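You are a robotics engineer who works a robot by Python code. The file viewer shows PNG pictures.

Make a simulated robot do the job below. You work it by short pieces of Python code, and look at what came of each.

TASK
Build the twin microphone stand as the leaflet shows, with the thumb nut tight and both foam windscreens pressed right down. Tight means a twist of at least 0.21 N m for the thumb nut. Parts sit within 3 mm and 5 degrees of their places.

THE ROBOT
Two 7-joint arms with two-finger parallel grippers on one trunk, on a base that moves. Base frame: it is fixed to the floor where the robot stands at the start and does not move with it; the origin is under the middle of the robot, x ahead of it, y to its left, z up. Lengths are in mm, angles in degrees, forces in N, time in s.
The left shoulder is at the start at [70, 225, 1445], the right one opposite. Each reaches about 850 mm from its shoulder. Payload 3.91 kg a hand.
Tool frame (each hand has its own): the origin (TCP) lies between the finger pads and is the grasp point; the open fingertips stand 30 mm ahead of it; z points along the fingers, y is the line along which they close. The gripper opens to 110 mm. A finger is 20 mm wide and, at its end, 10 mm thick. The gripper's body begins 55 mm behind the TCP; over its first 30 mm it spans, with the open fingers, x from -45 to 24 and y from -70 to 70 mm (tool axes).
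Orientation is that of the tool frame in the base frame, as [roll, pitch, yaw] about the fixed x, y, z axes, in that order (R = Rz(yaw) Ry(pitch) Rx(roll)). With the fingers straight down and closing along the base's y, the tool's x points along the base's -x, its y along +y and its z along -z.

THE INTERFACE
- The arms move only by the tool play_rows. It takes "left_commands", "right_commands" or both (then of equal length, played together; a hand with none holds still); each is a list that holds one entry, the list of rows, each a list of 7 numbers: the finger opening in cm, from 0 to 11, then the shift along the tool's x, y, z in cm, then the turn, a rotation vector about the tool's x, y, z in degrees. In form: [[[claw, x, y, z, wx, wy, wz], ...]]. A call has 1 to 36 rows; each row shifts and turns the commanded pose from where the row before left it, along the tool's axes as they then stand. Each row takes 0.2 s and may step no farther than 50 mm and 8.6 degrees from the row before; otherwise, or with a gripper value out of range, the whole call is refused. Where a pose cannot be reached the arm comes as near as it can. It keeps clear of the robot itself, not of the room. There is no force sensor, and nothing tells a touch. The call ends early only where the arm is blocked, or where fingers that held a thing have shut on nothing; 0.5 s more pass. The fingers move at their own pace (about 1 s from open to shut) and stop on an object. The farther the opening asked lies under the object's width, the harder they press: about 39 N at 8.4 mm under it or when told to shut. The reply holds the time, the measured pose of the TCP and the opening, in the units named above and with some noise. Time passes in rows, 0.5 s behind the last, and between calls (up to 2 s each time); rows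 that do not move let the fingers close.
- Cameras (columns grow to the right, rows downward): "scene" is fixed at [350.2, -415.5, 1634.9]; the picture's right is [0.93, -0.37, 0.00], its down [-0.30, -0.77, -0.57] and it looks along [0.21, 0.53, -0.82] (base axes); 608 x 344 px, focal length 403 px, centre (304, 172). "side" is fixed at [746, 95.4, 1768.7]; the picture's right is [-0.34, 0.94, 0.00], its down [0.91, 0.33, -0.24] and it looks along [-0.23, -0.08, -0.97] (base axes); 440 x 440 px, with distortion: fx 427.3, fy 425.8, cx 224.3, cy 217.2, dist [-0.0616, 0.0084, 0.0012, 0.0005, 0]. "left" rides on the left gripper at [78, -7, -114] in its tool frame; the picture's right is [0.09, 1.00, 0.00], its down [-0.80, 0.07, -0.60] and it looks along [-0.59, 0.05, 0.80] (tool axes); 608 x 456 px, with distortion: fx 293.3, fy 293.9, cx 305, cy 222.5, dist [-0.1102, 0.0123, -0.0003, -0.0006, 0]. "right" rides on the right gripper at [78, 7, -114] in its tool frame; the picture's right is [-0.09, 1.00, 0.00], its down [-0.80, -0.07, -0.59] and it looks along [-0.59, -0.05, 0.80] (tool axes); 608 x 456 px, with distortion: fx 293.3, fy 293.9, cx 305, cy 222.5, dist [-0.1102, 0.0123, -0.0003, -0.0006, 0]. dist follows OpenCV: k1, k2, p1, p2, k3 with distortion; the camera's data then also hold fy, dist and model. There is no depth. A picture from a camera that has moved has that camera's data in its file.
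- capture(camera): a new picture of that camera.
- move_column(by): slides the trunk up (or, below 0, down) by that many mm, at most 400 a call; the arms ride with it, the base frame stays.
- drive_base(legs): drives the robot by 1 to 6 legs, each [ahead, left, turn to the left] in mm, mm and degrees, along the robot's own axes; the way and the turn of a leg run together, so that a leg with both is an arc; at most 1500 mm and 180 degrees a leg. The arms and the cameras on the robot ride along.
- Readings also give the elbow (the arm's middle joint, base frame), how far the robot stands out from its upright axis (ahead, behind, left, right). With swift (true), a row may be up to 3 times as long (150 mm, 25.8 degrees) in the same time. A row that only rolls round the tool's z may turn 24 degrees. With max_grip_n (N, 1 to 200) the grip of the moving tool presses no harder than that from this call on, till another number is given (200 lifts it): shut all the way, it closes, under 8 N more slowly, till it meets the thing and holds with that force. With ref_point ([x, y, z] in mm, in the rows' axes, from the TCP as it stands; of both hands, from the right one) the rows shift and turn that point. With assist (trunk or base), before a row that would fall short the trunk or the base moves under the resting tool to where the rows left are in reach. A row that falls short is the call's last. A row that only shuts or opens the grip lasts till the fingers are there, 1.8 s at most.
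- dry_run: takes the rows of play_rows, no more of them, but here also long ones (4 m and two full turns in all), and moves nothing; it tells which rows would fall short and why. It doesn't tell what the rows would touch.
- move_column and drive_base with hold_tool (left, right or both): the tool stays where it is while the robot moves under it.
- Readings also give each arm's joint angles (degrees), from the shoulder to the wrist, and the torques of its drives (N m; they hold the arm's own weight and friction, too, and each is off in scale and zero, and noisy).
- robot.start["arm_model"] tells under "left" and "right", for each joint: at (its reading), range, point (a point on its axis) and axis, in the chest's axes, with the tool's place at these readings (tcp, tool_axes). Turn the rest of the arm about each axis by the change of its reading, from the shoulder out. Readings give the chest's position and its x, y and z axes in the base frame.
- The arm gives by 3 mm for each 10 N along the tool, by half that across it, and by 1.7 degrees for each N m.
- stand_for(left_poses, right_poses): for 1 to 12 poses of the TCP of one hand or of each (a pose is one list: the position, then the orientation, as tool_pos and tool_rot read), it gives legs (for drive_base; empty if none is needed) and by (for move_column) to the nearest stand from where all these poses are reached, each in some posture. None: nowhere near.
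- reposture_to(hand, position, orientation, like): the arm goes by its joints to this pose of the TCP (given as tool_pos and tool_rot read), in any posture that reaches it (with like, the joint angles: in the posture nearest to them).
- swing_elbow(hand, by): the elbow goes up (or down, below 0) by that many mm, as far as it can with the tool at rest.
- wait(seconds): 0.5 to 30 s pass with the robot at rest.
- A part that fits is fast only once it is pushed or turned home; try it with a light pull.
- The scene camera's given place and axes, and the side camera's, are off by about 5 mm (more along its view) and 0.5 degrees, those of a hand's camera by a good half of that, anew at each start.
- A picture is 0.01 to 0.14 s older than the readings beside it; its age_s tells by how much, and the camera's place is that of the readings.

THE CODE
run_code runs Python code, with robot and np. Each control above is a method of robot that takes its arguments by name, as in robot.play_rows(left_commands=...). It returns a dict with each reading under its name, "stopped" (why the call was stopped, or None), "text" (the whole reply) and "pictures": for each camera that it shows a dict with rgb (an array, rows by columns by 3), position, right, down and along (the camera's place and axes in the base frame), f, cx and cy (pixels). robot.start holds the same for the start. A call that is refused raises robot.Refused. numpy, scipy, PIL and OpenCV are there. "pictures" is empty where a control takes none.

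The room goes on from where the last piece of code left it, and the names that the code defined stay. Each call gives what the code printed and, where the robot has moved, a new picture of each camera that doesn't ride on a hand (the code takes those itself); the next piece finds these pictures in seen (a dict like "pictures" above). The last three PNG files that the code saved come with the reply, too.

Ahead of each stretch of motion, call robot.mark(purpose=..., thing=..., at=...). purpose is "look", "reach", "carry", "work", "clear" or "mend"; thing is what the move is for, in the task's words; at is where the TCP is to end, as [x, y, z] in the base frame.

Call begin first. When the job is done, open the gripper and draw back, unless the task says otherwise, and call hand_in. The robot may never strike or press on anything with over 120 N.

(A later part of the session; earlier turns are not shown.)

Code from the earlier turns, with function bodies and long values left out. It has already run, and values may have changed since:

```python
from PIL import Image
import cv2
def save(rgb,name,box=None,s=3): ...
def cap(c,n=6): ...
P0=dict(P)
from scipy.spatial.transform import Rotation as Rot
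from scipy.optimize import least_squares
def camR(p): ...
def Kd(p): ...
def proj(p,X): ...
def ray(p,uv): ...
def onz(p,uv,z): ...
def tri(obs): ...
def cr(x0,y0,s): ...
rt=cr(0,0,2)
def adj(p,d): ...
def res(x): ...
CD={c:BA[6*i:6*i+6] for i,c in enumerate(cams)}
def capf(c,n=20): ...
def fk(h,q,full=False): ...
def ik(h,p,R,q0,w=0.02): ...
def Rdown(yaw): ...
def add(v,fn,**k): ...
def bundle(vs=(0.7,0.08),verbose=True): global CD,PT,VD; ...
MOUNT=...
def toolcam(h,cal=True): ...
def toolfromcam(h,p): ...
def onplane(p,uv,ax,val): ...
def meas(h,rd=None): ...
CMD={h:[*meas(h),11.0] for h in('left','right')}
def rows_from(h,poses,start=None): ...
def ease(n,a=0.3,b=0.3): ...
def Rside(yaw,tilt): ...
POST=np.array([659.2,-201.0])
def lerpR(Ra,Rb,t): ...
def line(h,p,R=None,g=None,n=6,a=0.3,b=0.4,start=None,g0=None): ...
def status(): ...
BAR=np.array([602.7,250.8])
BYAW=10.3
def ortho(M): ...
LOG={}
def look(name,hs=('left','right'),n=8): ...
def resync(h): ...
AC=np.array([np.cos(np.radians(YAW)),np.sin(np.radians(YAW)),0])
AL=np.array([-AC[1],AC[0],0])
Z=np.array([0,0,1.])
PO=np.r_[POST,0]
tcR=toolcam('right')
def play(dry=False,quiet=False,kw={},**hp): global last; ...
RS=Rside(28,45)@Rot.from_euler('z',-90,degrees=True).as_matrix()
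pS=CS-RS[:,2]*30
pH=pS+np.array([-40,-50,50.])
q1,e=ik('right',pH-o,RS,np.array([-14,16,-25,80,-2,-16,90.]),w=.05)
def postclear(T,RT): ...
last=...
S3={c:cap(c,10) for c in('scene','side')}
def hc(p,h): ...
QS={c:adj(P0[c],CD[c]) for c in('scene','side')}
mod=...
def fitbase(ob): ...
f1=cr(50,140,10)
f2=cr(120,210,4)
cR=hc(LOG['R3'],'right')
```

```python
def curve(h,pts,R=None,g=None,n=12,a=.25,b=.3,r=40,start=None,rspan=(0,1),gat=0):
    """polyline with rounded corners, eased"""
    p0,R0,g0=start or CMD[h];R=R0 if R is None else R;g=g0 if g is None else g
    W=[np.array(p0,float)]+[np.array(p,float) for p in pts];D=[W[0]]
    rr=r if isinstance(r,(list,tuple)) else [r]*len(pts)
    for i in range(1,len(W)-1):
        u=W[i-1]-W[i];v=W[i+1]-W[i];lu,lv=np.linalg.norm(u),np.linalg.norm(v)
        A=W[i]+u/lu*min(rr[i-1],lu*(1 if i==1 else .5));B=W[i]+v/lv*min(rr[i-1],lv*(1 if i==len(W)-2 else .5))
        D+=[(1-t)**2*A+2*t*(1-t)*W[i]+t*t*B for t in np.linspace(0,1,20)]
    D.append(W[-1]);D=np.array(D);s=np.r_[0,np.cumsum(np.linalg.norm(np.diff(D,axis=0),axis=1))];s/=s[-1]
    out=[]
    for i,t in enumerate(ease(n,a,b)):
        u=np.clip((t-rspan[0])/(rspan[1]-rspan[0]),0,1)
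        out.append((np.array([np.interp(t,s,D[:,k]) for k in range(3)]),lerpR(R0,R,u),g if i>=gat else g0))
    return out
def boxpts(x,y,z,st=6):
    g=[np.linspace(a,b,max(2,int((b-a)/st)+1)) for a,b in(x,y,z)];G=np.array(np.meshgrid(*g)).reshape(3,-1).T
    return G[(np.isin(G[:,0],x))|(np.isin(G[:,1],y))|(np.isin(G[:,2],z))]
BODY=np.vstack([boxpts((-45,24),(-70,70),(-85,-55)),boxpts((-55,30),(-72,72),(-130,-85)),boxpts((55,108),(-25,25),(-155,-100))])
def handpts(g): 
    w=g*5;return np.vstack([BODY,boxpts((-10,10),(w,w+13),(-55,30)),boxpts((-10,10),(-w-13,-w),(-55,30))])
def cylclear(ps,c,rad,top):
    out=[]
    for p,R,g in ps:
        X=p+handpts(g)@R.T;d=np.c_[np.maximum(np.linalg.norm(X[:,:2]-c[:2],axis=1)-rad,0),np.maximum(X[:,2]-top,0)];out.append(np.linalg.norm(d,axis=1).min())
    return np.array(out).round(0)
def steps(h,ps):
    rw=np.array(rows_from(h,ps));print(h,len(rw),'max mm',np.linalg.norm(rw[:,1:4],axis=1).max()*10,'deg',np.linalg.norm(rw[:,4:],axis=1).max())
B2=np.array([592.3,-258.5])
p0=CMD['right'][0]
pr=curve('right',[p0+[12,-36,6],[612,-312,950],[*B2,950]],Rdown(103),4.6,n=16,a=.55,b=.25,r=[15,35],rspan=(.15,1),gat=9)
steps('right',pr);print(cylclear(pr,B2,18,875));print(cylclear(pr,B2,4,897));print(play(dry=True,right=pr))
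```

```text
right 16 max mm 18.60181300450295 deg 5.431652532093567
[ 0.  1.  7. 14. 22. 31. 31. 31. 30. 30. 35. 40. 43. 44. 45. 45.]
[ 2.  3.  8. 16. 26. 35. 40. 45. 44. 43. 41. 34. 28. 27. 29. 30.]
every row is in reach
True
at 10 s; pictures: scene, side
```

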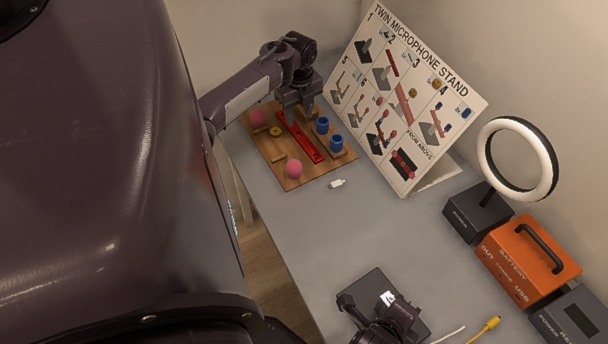

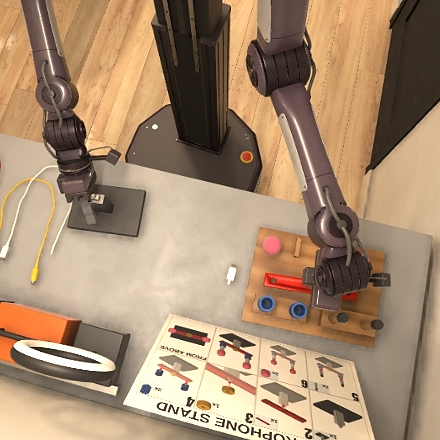

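```python
robot.mark(purpose='mend',thing='stand base that slid out of place',at=[*map(float,B2),950.])
play(right=pr)
look('4',('right',));
```

```text
t 14.3 chest [220.1, -215.4, 1445.4]
left [601.4 249.9 886.3] err [-1.3 -0.9  1.3] rerr [ 0.21 -0.06  0.2 ] w 46.6 
   q [2.7, 3.2, 37.5, 77.9, -5.4, -81.7, -111.7] tq [8.24, 7.76, 0.21, 8.25, -0.01, -0.12, -0.06]
right [ 593.3 -258.1  949.4] err [ 1.   0.4 -0.6] rerr [-0.29 -0.07 -0.  ] w 46.1 
   q [-4.2, 2.9, -31.2, 97.8, -0.2, -92.5, 108.8] tq [6.88, -3.23, 0.02, 9.1, -0.08, 0.03, 0.05]
right TCP from cam [ 592.23 -257.66  949.34] [-0.31 -0.11 -0.09]
at 14 s; pictures: scene, side, right.png
```

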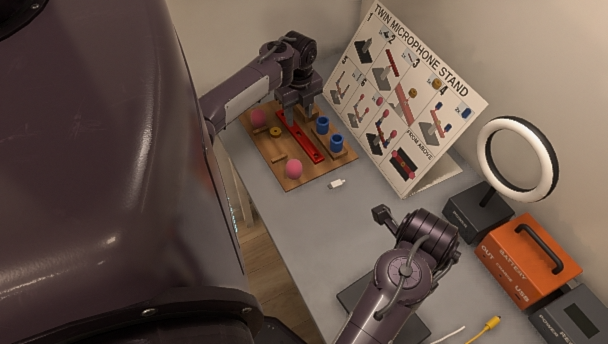

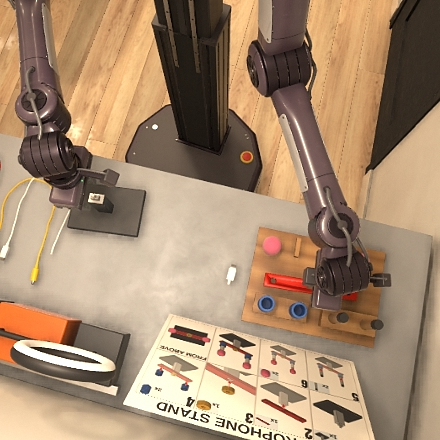

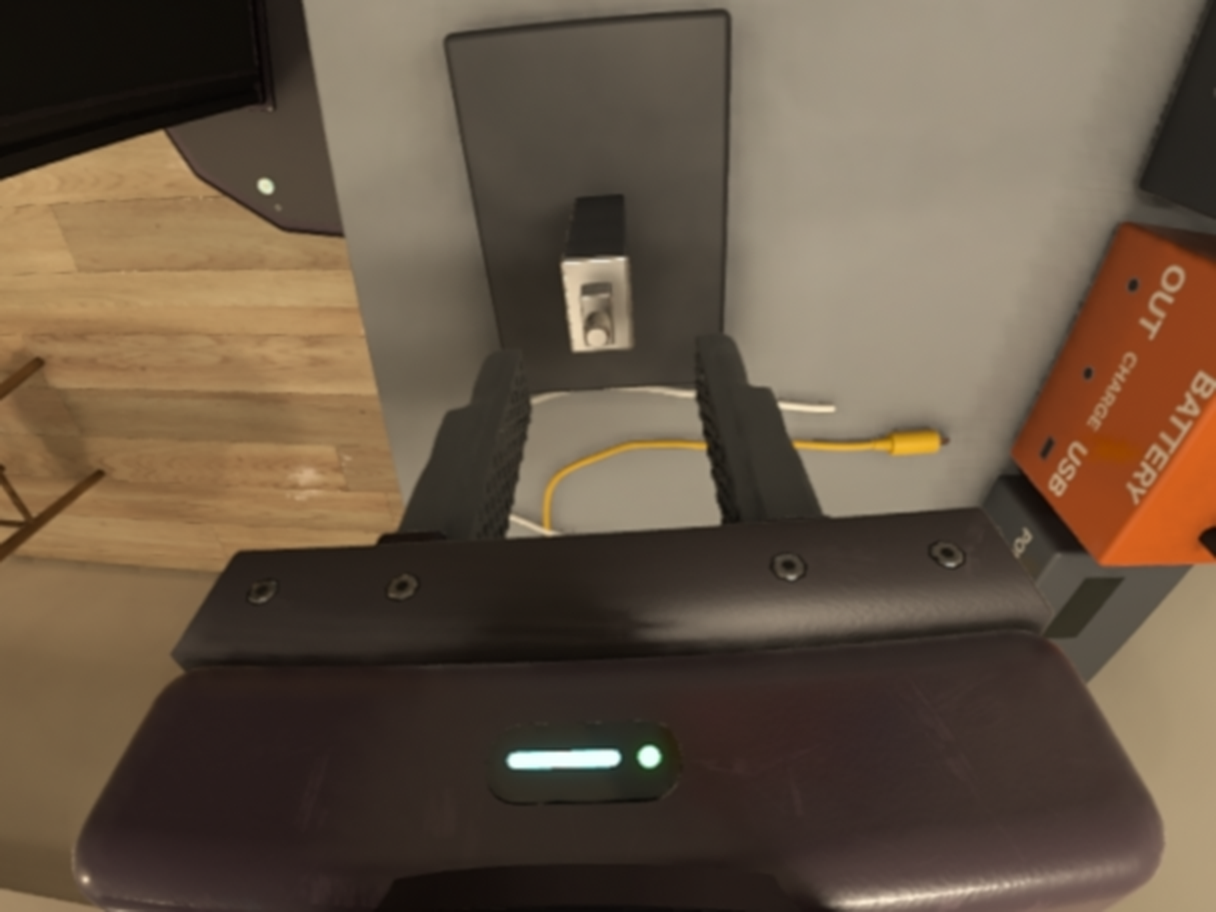

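```python
cR=hc(LOG['R4'],'right')
xb=fitbase([(QS['side'],'bn+',f1(955,512)),(QS['side'],'bf+',f1(872,962)),(QS['side'],'bf-',f1(175,865)),(QS['scene'],'bf+',f2(1030,228)),(QS['scene'],'bf-',f2(1245,492)),
(cR,'bn+',rt(444,37)),(cR,'bf+',rt(731,10)),(cR,'pn+',rt(562,261)),(cR,'pf+',rt(628,257)),(cR,'pf-',rt(633,347)),(cR,'pn-',rt(573,351))])
save(LOG['L3']['rgb'],'a.png',(200,0,360,260),5)
save(LOG['L3']['rgb'],'b.png',(340,40,530,240),6)
save(LOG['R4']['rgb'],'c.png',(260,85,340,190),10)
```

```text
[ 588.82 -257.04  781.76    0.2    -0.67   12.42] [-0.2 -1.3 -0.3 -1.1 -0.2 -0.4 -0.5 -0.1 -0.   0.4  1.5 -0.4 -0.6 -0.4 -0.6  0.4  0.3 -0.2  0.7  0.  -0.3  0. ]
at 14 s; pictures: a.png, b.png, c.png
```

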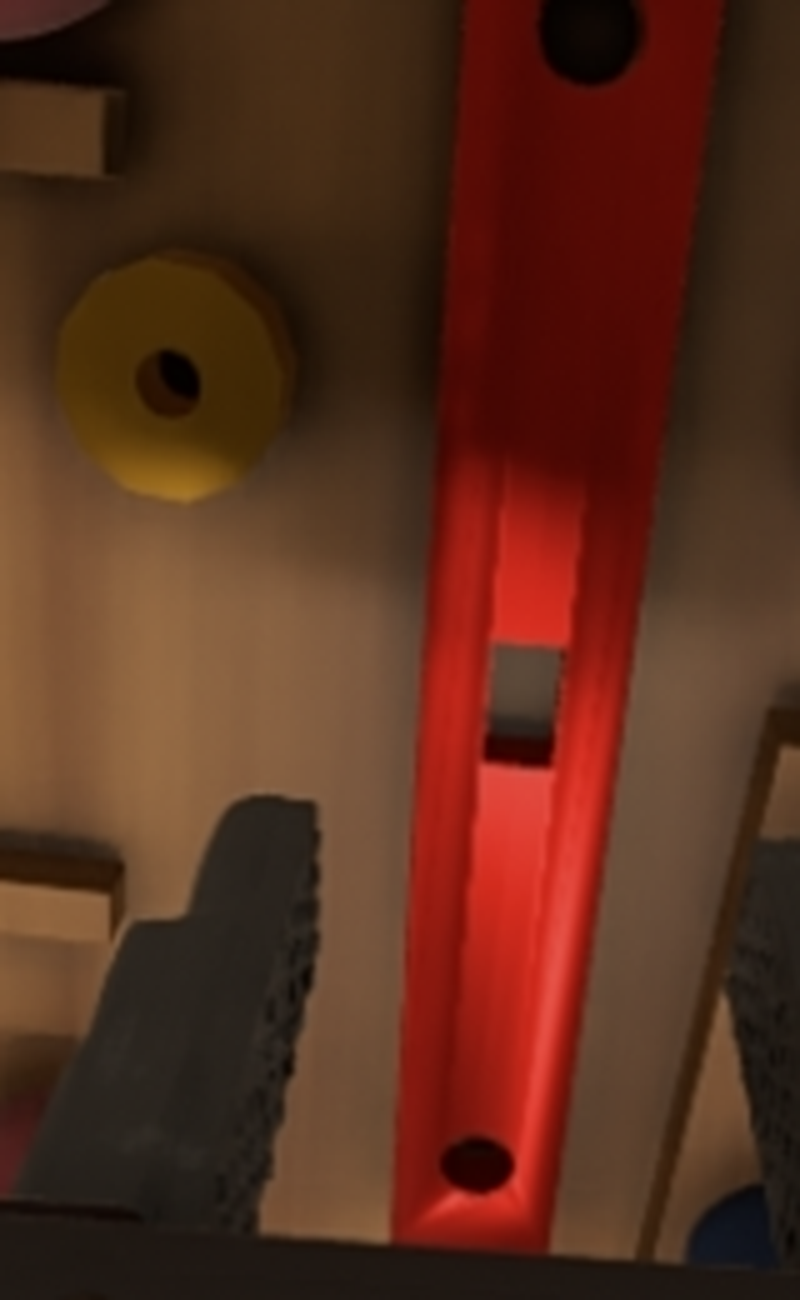

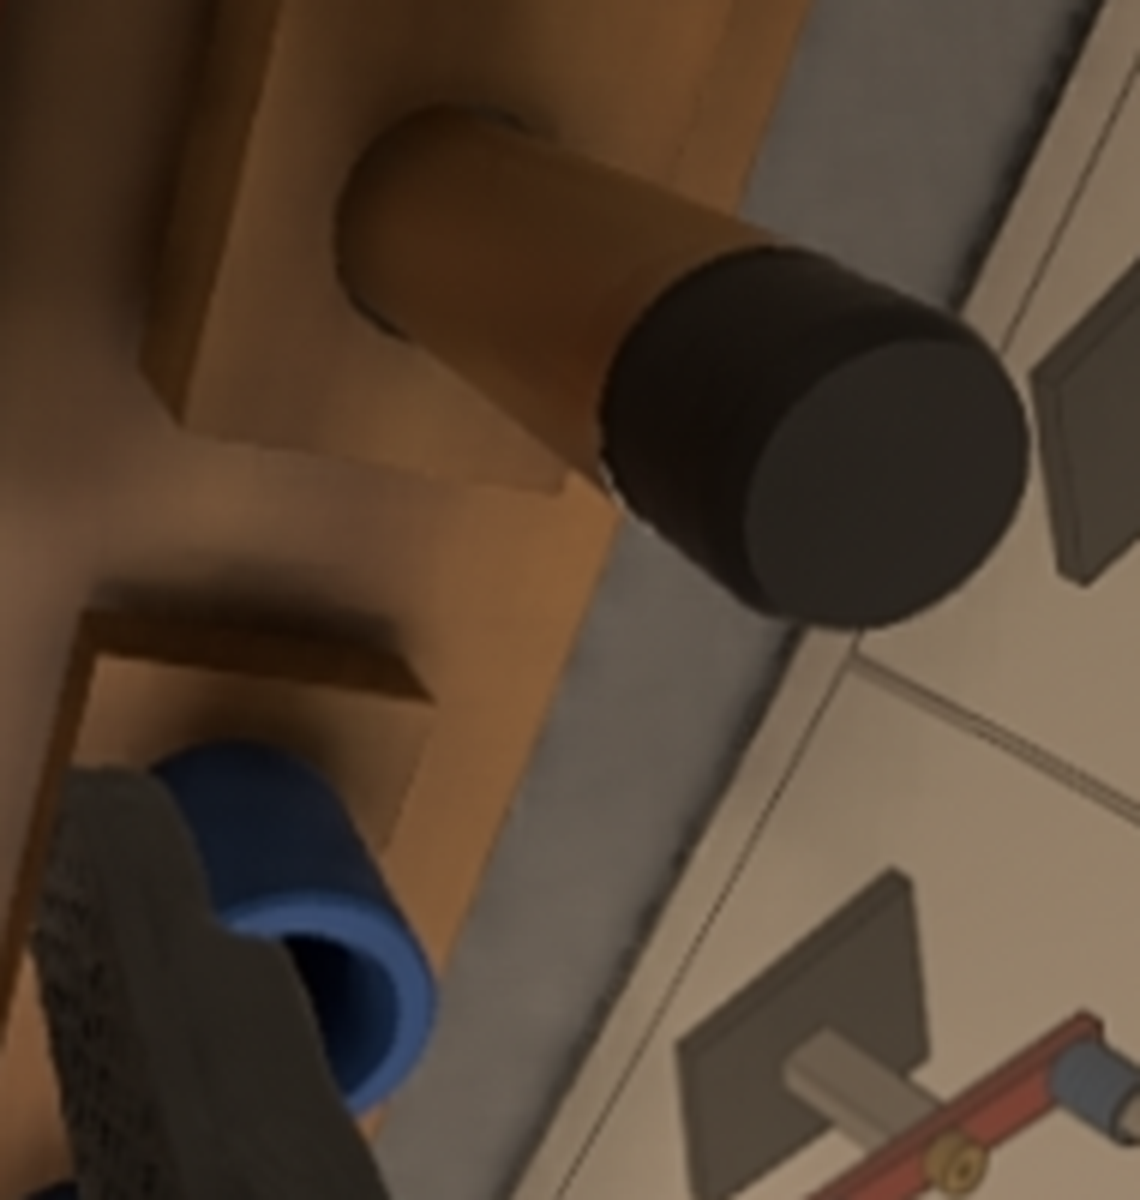

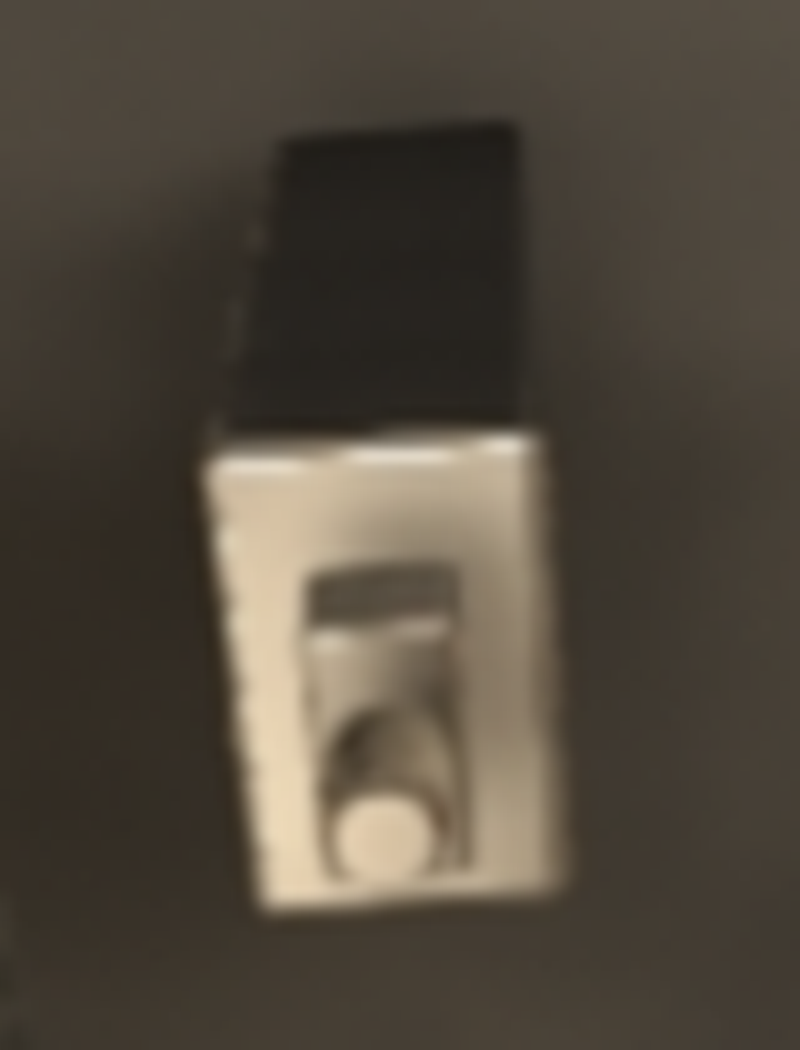

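```python
B2=np.array([588.0,-257.4])
robot.mark(purpose='mend',thing='stand base, back to its place',at=[*map(float,POST),860.])
a=line('right',[*B2,860],Rdown(102.4),n=6)
a+=[(a[-1][0],a[-1][1],0.0)]
b=curve('right',[[*B2,877],[*POST,877],[*POST,860]],Rdown(99.8),n=14,a=.35,b=.45,r=12,start=a[-1],rspan=(.2,.8))
steps('right',a+b)
if play(dry=True,right=a+b):
    if play(right=a) and 17<last['right_gripper_width']<27:
        play(right=b)
look('5',('right',));
```

```text
right 21 max mm 21.568734091033775 deg 0.4836015791071969
every row is in reach
t 17.0 chest [219.7, -215.7, 1445.4]
left [601.5 249.8 886.4] err [-1.2 -1.   1.4] rerr [ 0.21 -0.06  0.2 ] w 46.6 
   q [2.8, 3.3, 37.5, 77.9, -5.4, -81.7, -111.7] tq [8.28, 7.7, 0.3, 8.27, -0.04, -0.12, -0.07]
right [ 588.5 -259.6  860.2] err [ 0.5 -2.2  0.2] rerr [-0.27 -0.16 -0.2 ] w 22.0 
   q [-2.9, 1.6, -31.6, 81.5, 1.5, -78.1, 108.1] tq [8.37, -4.96, 0.23, 9.49, -0.32, 0.29, -0.12]
t 20.1 chest [222.6, -214.8, 1445.6]
left [601.9 249.9 886. ] err [-0.8 -0.9  1. ] rerr [0.2  0.04 0.2 ] w 46.6 
   q [2.5, 3.0, 37.7, 78.4, -5.5, -81.7, -111.8] tq [8.26, 7.86, 0.03, 8.0, 0.02, -0.06, -0.07]
right [ 659.1 -201.1  860.3] err [-0.1 -0.1  0.3] rerr [-0.13  0.18 -0.  ] w 22.0 
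   q [12.8, -7.3, -32.4, 61.2, -2.9, -75.8, 116.4] tq [20.53, -11.14, -0.19, 16.31, -0.03, 0.35, 0.06]
right TCP from cam [ 658.5  -201.08  859.81] [-0.18  0.28 -0.1 ]
at 20 s; pictures: scene, side, right.png
```

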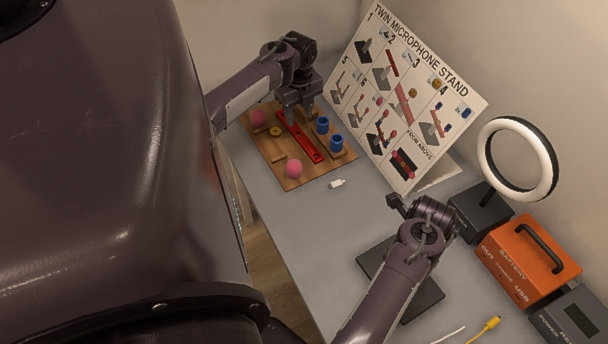

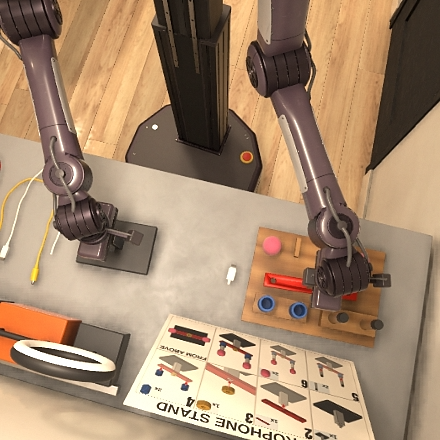

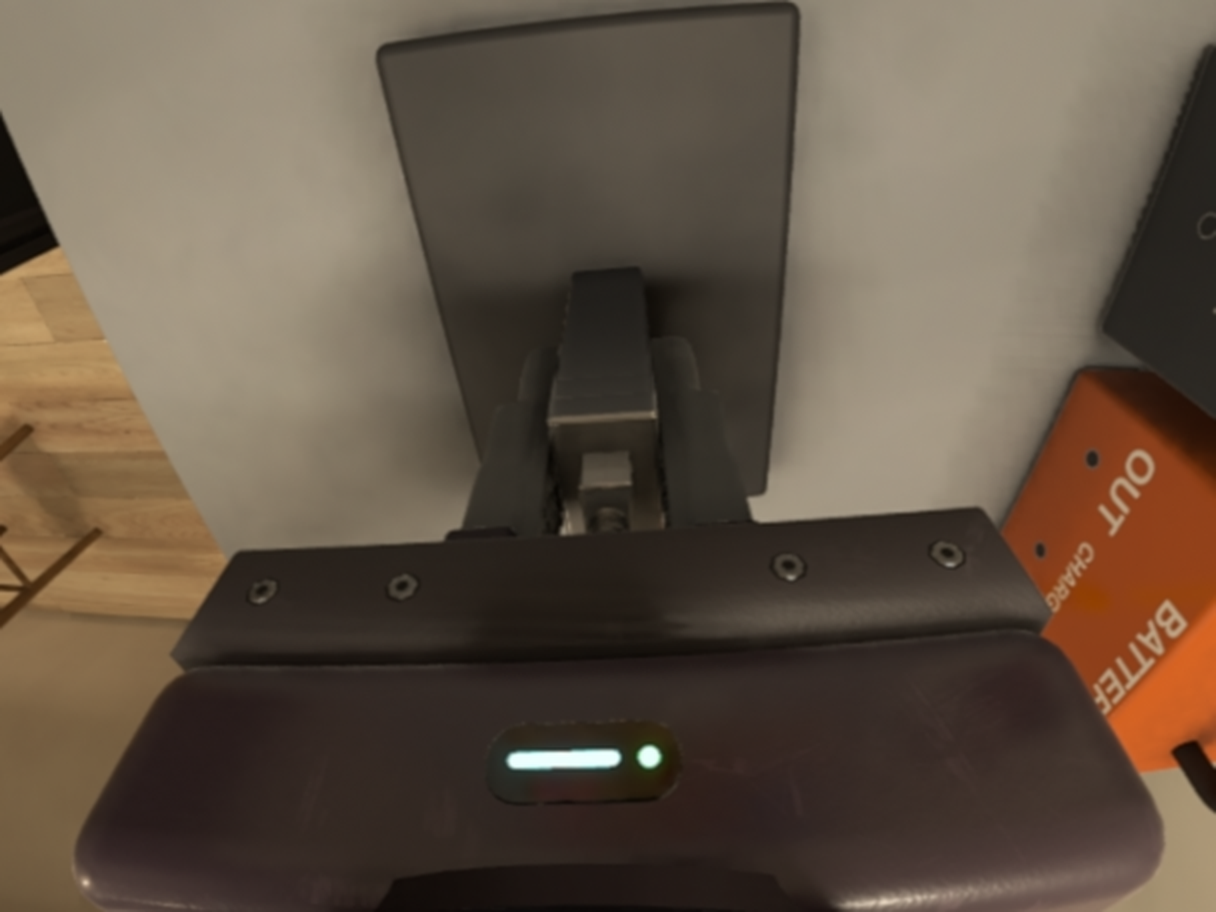

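```python
o=np.array(last['chest position'])
tg=np.array([PO+Z*872,PO+Z*905]+[PO+AL*s*(85+d)+Z*z for s in(1,-1) for z in(880,985) for d in(-15,15)])
HPs=handpts(0)[::7]
rng=np.random.default_rng(0);best=[]
def evalpose(p,R):
    Xt=(tg-p)@R;Xc=(Xt-tcR['position'])@camR(tcR)
    if (Xc[:,2]<30).any() or (np.abs(Xc[:,0]/Xc[:,2])>1.15).any(): return None
    uv=proj(tcR,Xt)
    if (uv[:,0]<8).any() or (uv[:,0]>600).any() or (uv[:,1]<6).any() or (uv[:,1]>250).any(): return None
    if ((abs(uv[:,0]-305)<45)&(uv[:,1]>165)).any(): return None
    X=p+HPs@R.T
    if X[:,2].min()<803: return None
    D=X-PO;d=np.hypot(D@AC,np.maximum(abs(D@AL)-85,0))
    if (d<70).any() or ((X[:,2]>935)&(d<130)).any(): return None
    return Xc[:,2].mean()
for i in range(150000):
    psi,th,phi=rng.uniform(0,70),rng.uniform(10,50),rng.uniform(-130,-50)
    p=np.array([rng.uniform(470,620),rng.uniform(-380,-200),rng.uniform(815,890)])
    R=Rside(psi,th)@Rot.from_euler('z',phi,degrees=True).as_matrix()
    e=evalpose(p,R)
    if e: best.append((e,psi,th,phi,p,R))
best.sort(key=lambda t:t[0]);print(len(best))
for e,psi,th,phi,p,R in best[:14]:
    q,er=ik('right',p-o,R,np.array([-16,14,-28,80,0,-16,92.]))
    print(round(e),np.round([psi,th,phi]),p.round(0),'cam',(p+R@MOUNT['right'][0]).round(0),q.round(0),round(er,1),fk('right',q,1)[2][3].round(0))
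```

```text
818
215 [ 67.  29. -80.] [ 578. -359.  840.] cam [ 473. -413.  912.] [ -1.  34. -36.  65. -37.  24.  96.] 0.0 [  77. -385. -255.]
228 [ 63.  26. -92.] [ 589. -366.  844.] cam [ 473. -420.  898.] [ -2.  34. -36.  65. -33.  27.  88.] 0.0 [  72. -386. -255.]
230 [ 60.  21. -93.] [ 595. -359.  856.] cam [ 475. -412.  899.] [ -3.  34. -36.  65. -29.  32.  89.] 0.0 [  69. -384. -256.]
231 [ 60.  28. -82.] [ 550. -349.  852.] cam [ 438. -390.  922.] [-13.  35. -32.  77. -27.  20. 100.] 0.0 [  25. -391. -248.]
232 [ 59.  27. -88.] [ 564. -351.  854.] cam [ 447. -393.  914.] [-12.  35. -32.  76. -26.  21.  94.] 0.0 [  31. -389. -251.]
232 [ 65.  32. -81.] [ 563. -373.  865.] cam [ 458. -419.  941.] [-10.  40. -31.  79. -34.  17. 102.] 0.0 [  43. -409. -238.]
232 [  54.   31. -102.] [ 583. -370.  881.] cam [ 460. -408.  932.] [-15.  38. -27.  85. -24.  12.  88.] 0.0 [  20. -405. -238.]
233 [ 57.  28. -90.] [ 561. -359.  852.] cam [ 442. -398.  910.] [-13.  35. -31.  76. -25.  21.  94.] 0.0 [  25. -390. -249.]
233 [ 53.  28. -88.] [ 545. -347.  856.] cam [ 426. -376.  918.] [-19.  34. -30.  81. -20.  17.  96.] 0.0 [   1. -385. -247.]
235 [ 65.  34. -80.] [ 548. -364.  862.] cam [ 444. -408.  942.] [-12.  39. -31.  81. -33.  14. 102.] 0.0 [  32. -409. -236.]
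235 [ 64.  25. -98.] [ 611. -378.  866.] cam [ 495. -439.  911.] [  1.  37. -35.  66. -36.  28.  84.] 0.0 [  85. -397. -247.]
237 [ 67.  30. -83.] [ 560. -374.  845.] cam [ 455. -428.  916.] [ -6.  37. -34.  70. -36.  23.  95.] 0.0 [  59. -400. -246.]
237 [ 68.  29. -77.] [ 554. -375.  850.] cam [ 452. -428.  927.] [ -6.  38. -34.  71. -37.  24. 101.] 0.0 [  56. -404. -242.]
238 [ 53.  16. -90.] [ 571. -330.  870.] cam [ 444. -369.  909.] [-13.  31. -32.  74. -19.  31.  94.] 0.0 [  23. -372. -260.]
at 20 s; pictures: none, as the robot has not moved
```

```python
RP=Rside(55,27)@Rot.from_euler('z',-88,degrees=True).as_matrix();pP=np.array([558,-345,848.])
print(evalpose(pP,RP),proj(tcR,(tg-pP)@RP).round(0).tolist())
robot.mark(purpose='mend',thing='stand base, set down at its place',at=[*map(float,POST),857.])
play(right=line('right',[*POST,857],n=3))
if last['right_joint torques'][3]<13.5:
    st=[CMD['right'][0],CMD['right'][1],5.0]
    b=curve('right',[[*POST,962],[572,-325,945],pP],RP,0.0,n=19,a=.3,b=.3,r=[25,55],start=st,rspan=(.33,1),gat=12)
    steps('right',[st]+b);c1=cylclear(b,POST,18,875);c2=cylclear(b,POST,4,897);print(c1,c2)
    if c2.min()>15 and play(dry=True,right=[st]+b):
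        robot.mark(purpose='clear',thing='stand base',at=list(map(float,pP)))
        play(right=[st]+b)
look('6');
```

```text
225.92106765997877 [[421.0, 109.0], [461.0, 112.0], [442.0, 41.0], [446.0, 15.0], [571.0, 43.0], [571.0, 14.0], [416.0, 187.0], [408.0, 222.0], [558.0, 208.0], [552.0, 249.0]]
t 20.8 chest [222.9, -217.0, 1445.7]
left [601.5 249.8 886.2] err [-1.2 -1.   1.2] rerr [ 0.21 -0.06  0.2 ] w 46.6 
   q [2.5, 3.1, 37.6, 78.2, -5.5, -81.7, -111.8] tq [8.38, 7.94, 0.03, 8.13, 0.03, -0.02, -0.08]
right [ 659.5 -200.7  860.2] err [0.3 0.3 3.2] rerr [-0. -0. -0.] w 22.0 
   q [12.9, -7.4, -32.4, 60.8, -2.8, -75.5, 116.3] tq [18.05, -9.61, -0.82, 15.37, 0.09, 0.24, 0.15]
left TCP from cam [602.2  250.9  884.24] [ 0.3  -0.07  0.38]
right TCP from cam [ 658.74 -199.96  860.63] [-0.02 -0.   -0.04]
at 21 s; pictures: scene, side, left.png, right.png
```

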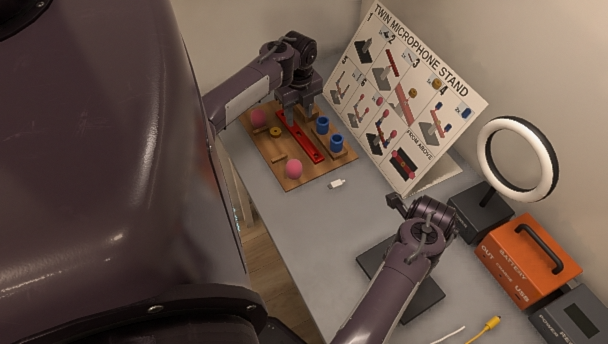

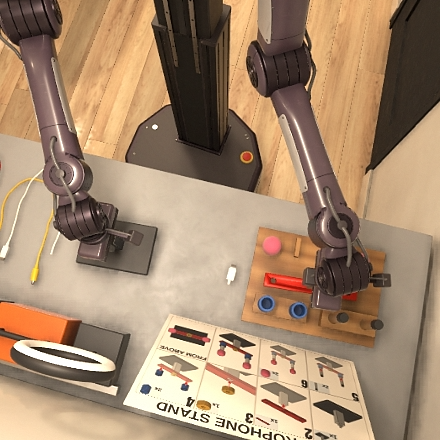

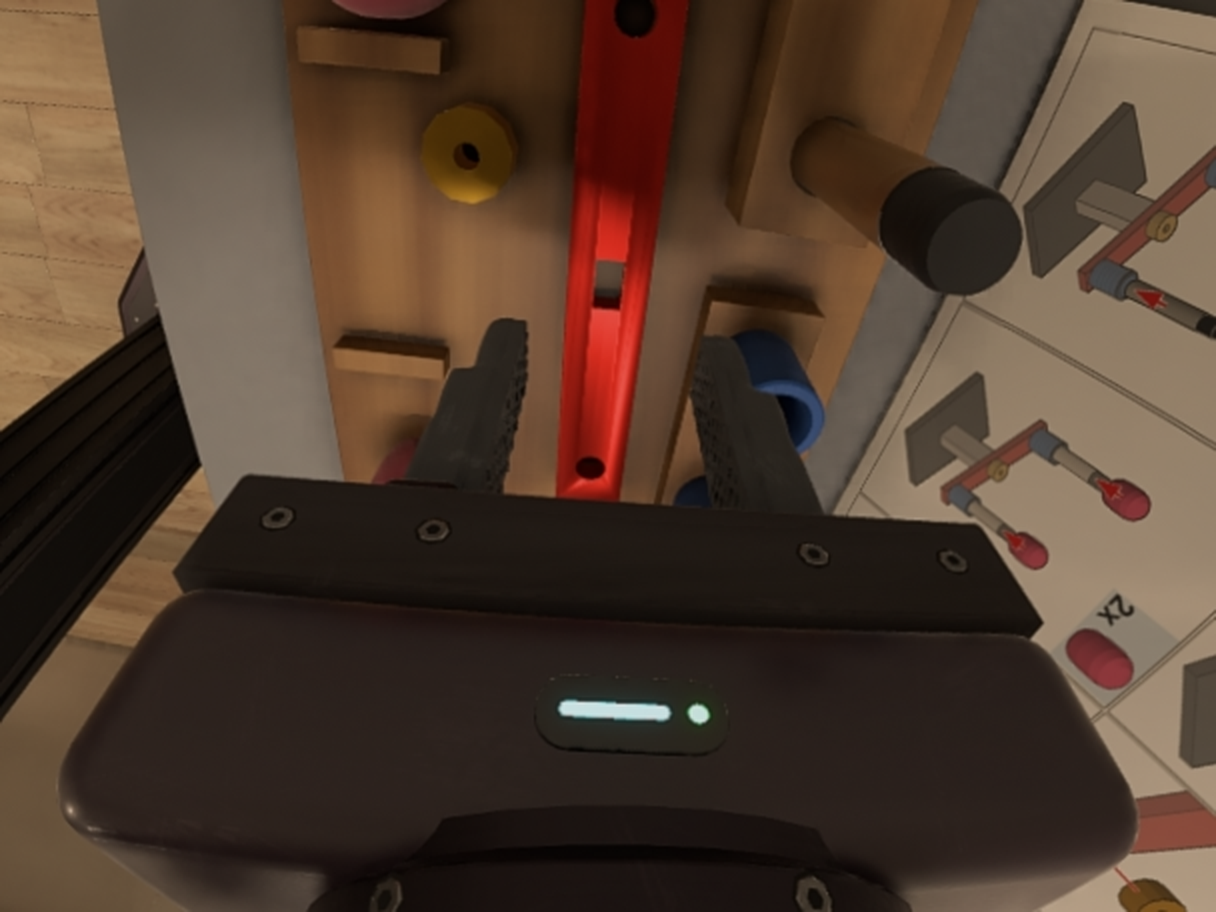

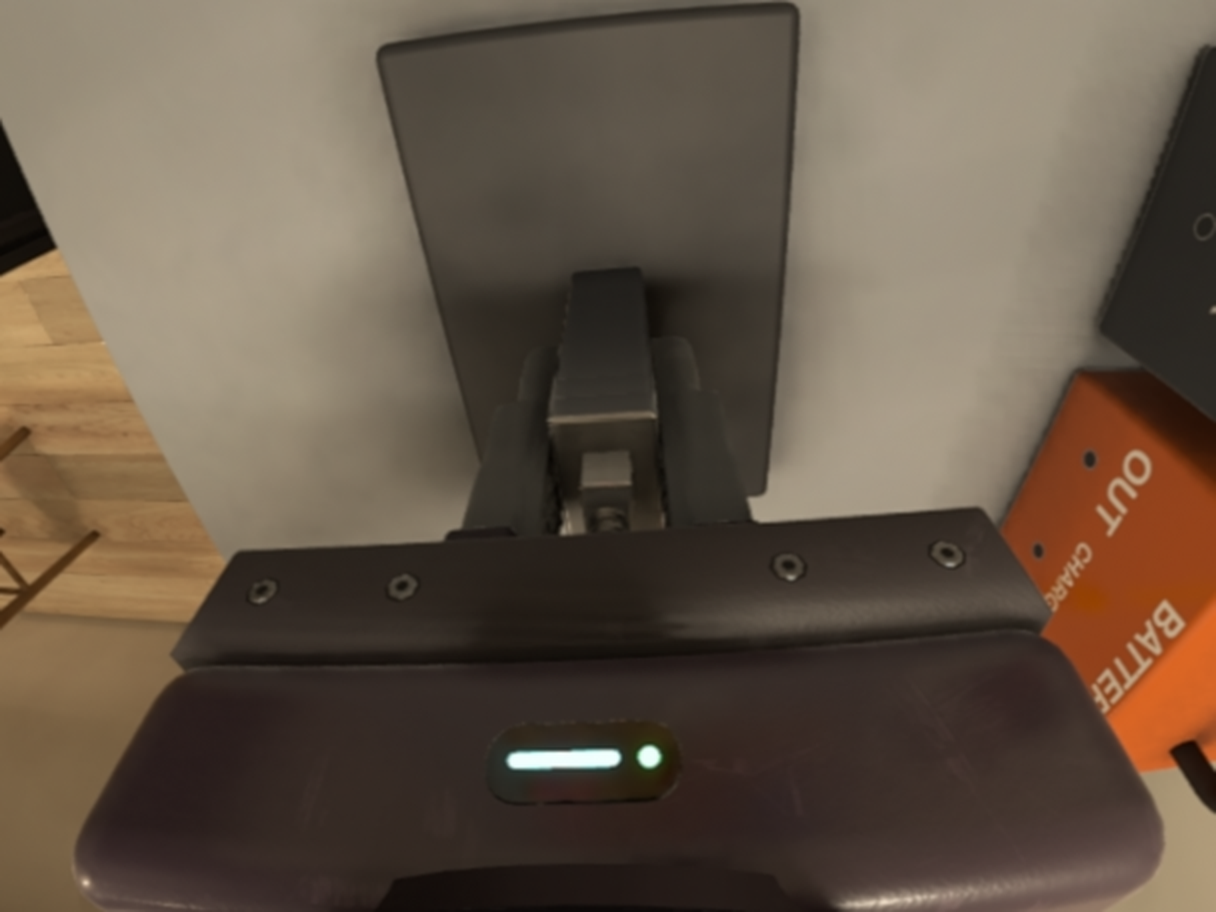

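```python
st=[np.r_[POST,859.],CMD['right'][1],5.0]
b=curve('right',[[*POST,962],[572,-325,945],pP],RP,0.0,n=19,a=.3,b=.3,r=[25,55],start=st,rspan=(.33,1),gat=12)
steps('right',[st]+b);c1=cylclear(b,POST,18,875);c2=cylclear(b,POST,4,897);print(c1,c2)
print('lowest',min((p+handpts(g)@R.T)[:,2].min() for p,R,g in b))
if c2.min()>15 and play(dry=True,right=[st]+b):
    robot.mark(purpose='clear',thing='stand base',at=list(map(float,pP)))
    play(right=[(CMD['right'][0],CMD['right'][1],5.0)]+b)
look('7');
```

```text
right 20 max mm 23.630422045533695 deg 7.977548667875545
[  7.   7.   7.   7.  15.  38.  54.  56.  58.  67.  79.  90. 106. 112. 116. 119. 123. 124. 125.] [ 21.  21.  21.  21.  21.  26.  34.  35.  43.  56.  72.  88. 114. 124. 130. 133. 137. 138. 139.]
lowest 809.2377096231367
every row is in reach
t 26.4 chest [219.3, -216.9, 1445.1]
left [601.9 250.  886.6] err [-0.8 -0.8  1.6] rerr [ 0.21 -0.06  0.2 ] w 46.6 
   q [2.8, 3.3, 37.5, 77.7, -5.4, -81.6, -111.7] tq [8.15, 7.56, 0.3, 8.42, -0.03, -0.11, -0.09]
right [ 557.7 -343.8  847.4] err [-0.3  1.2 -0.6] rerr [-0.14  0.12 -0.19] w 0.4 
   q [-19.2, 15.2, -2.7, 72.3, -48.3, 8.3, 72.6] tq [3.17, 2.39, 1.35, 6.73, -0.53, 0.76, 0.08]
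left TCP from cam [602.11 249.85 886.11] [0.37 0.02 0.38]
right TCP from cam [ 557.18 -343.1   848.42] [-0.07  0.28 -0.1 ]
at 26 s; pictures: scene, side, left.png, right.png
```

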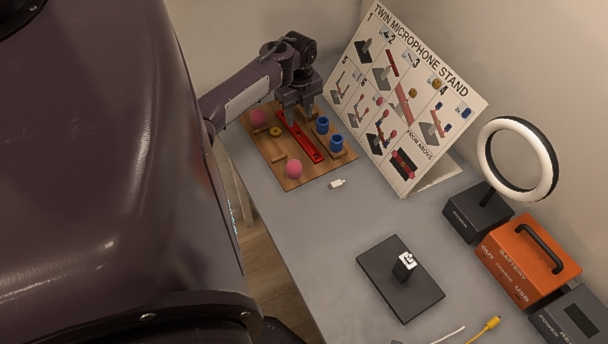

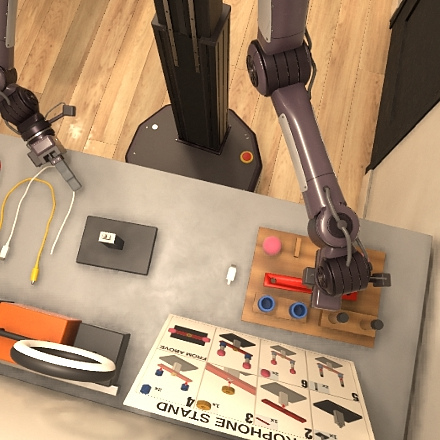

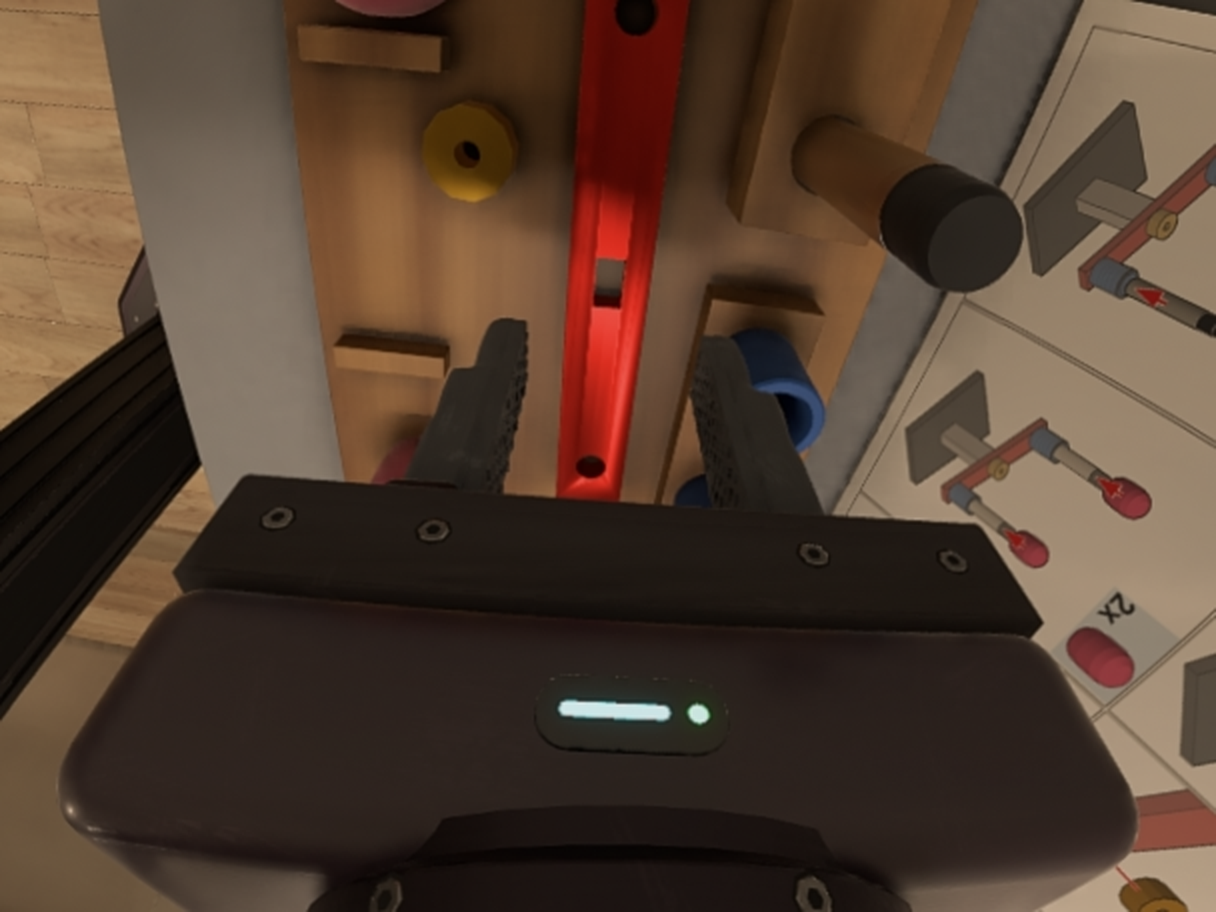

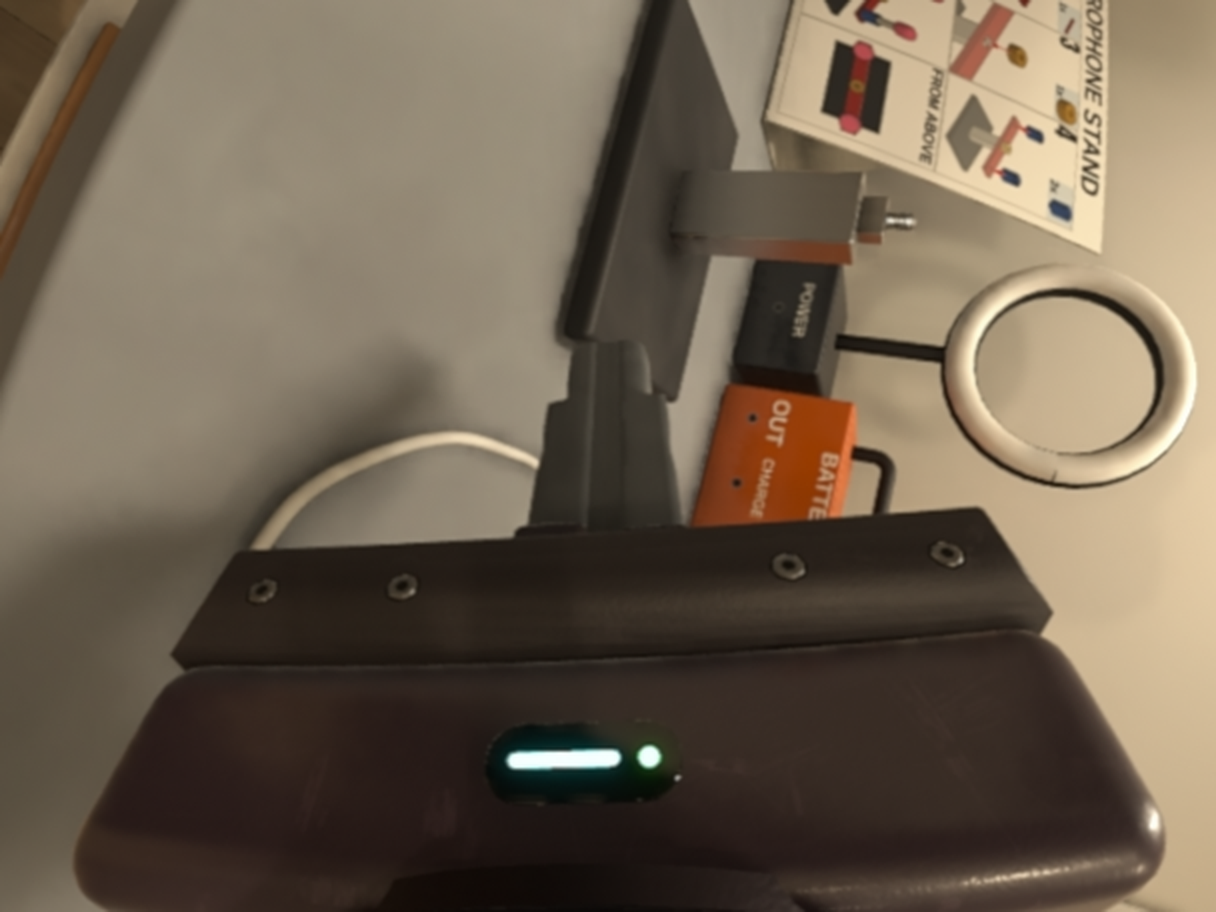

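```python
def mosaic(items,name,s=12,half=10):
    ims=[]
    for rgb,(u,v) in items:
        x0,y0=int(round(u))-half,int(round(v))-half
        im=Image.fromarray(rgb).crop((x0,y0,x0+2*half,y0+2*half)).resize((2*half*s,2*half*s),Image.BICUBIC)
        a=np.array(im).astype(float);a=(a-a.min())/(a.max()-a.min()+1e-6)*255;a=a.astype(np.uint8).copy()
        cv2.drawMarker(a,(int((u-x0)*s),int((v-y0)*s)),(0,255,0),cv2.MARKER_CROSS,14,1);ims.append(a)
    while len(ims)%6: ims.append(ims[0]*0)
    Image.fromarray(np.vstack([np.hstack(ims[i:i+6]) for i in range(0,len(ims),6)])).save(name)
from scipy.ndimage import map_coordinates
from scipy.optimize import minimize
def samp(img,uv): return map_coordinates(img,[uv[...,1]-.5,uv[...,0]-.5],order=1,mode='nearest')
def symcentre(rgb,uv,r=6):
    g=cv2.GaussianBlur(rgb.astype(np.float32).mean(2),(0,0),.6);G=np.array([[a,b] for a in np.arange(-r,r+.1,.5) for b in np.arange(-r,r+.1,.5) if a*a+b*b<=r*r])
    return minimize(lambda c:((samp(g,c+G)-samp(g,c-G))**2).mean(),uv,method='Nelder-Mead',options=dict(initial_simplex=[uv,uv+[.5,0],uv+[0,.5]])).x
SCR={'left':[rt(278,517),rt(433,530),rt(814,554),rt(952,560)],'right':[rt(262,590),rt(402,586),rt(789,566),rt(947,553)]}
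CORN={'left':[rt(245,475),rt(173,573),rt(1043,622),rt(981,524)],'right':[rt(236,551),rt(171,654),rt(1053,613),rt(980,507)]}
it=[]
for h in SCR:
    im=LOG[h[0].upper()+'7']['rgb'];SCR[h]=[symcentre(im,u,5) for u in SCR[h]];it+=[(im,u) for u in SCR[h]+CORN[h]]
print(SCR);mosaic(it,'a.png')
save(LOG['R7']['rgb'],'b.png',(270,0,480,210),6)
save(LOG['R7']['rgb'],'c.png',(410,75,470,140),16)
```

```text
{'left': [array([138.91, 258.58]), array([216.63, 264.86]), array([407.02, 276.98]), array([476.66, 280.31])], 'right': [array([129.78, 292.35]), array([200.8 , 292.84]), array([394.22, 282.57]), array([473.66, 276.46])]}
at 26 s; pictures: a.png, b.png, c.png
```

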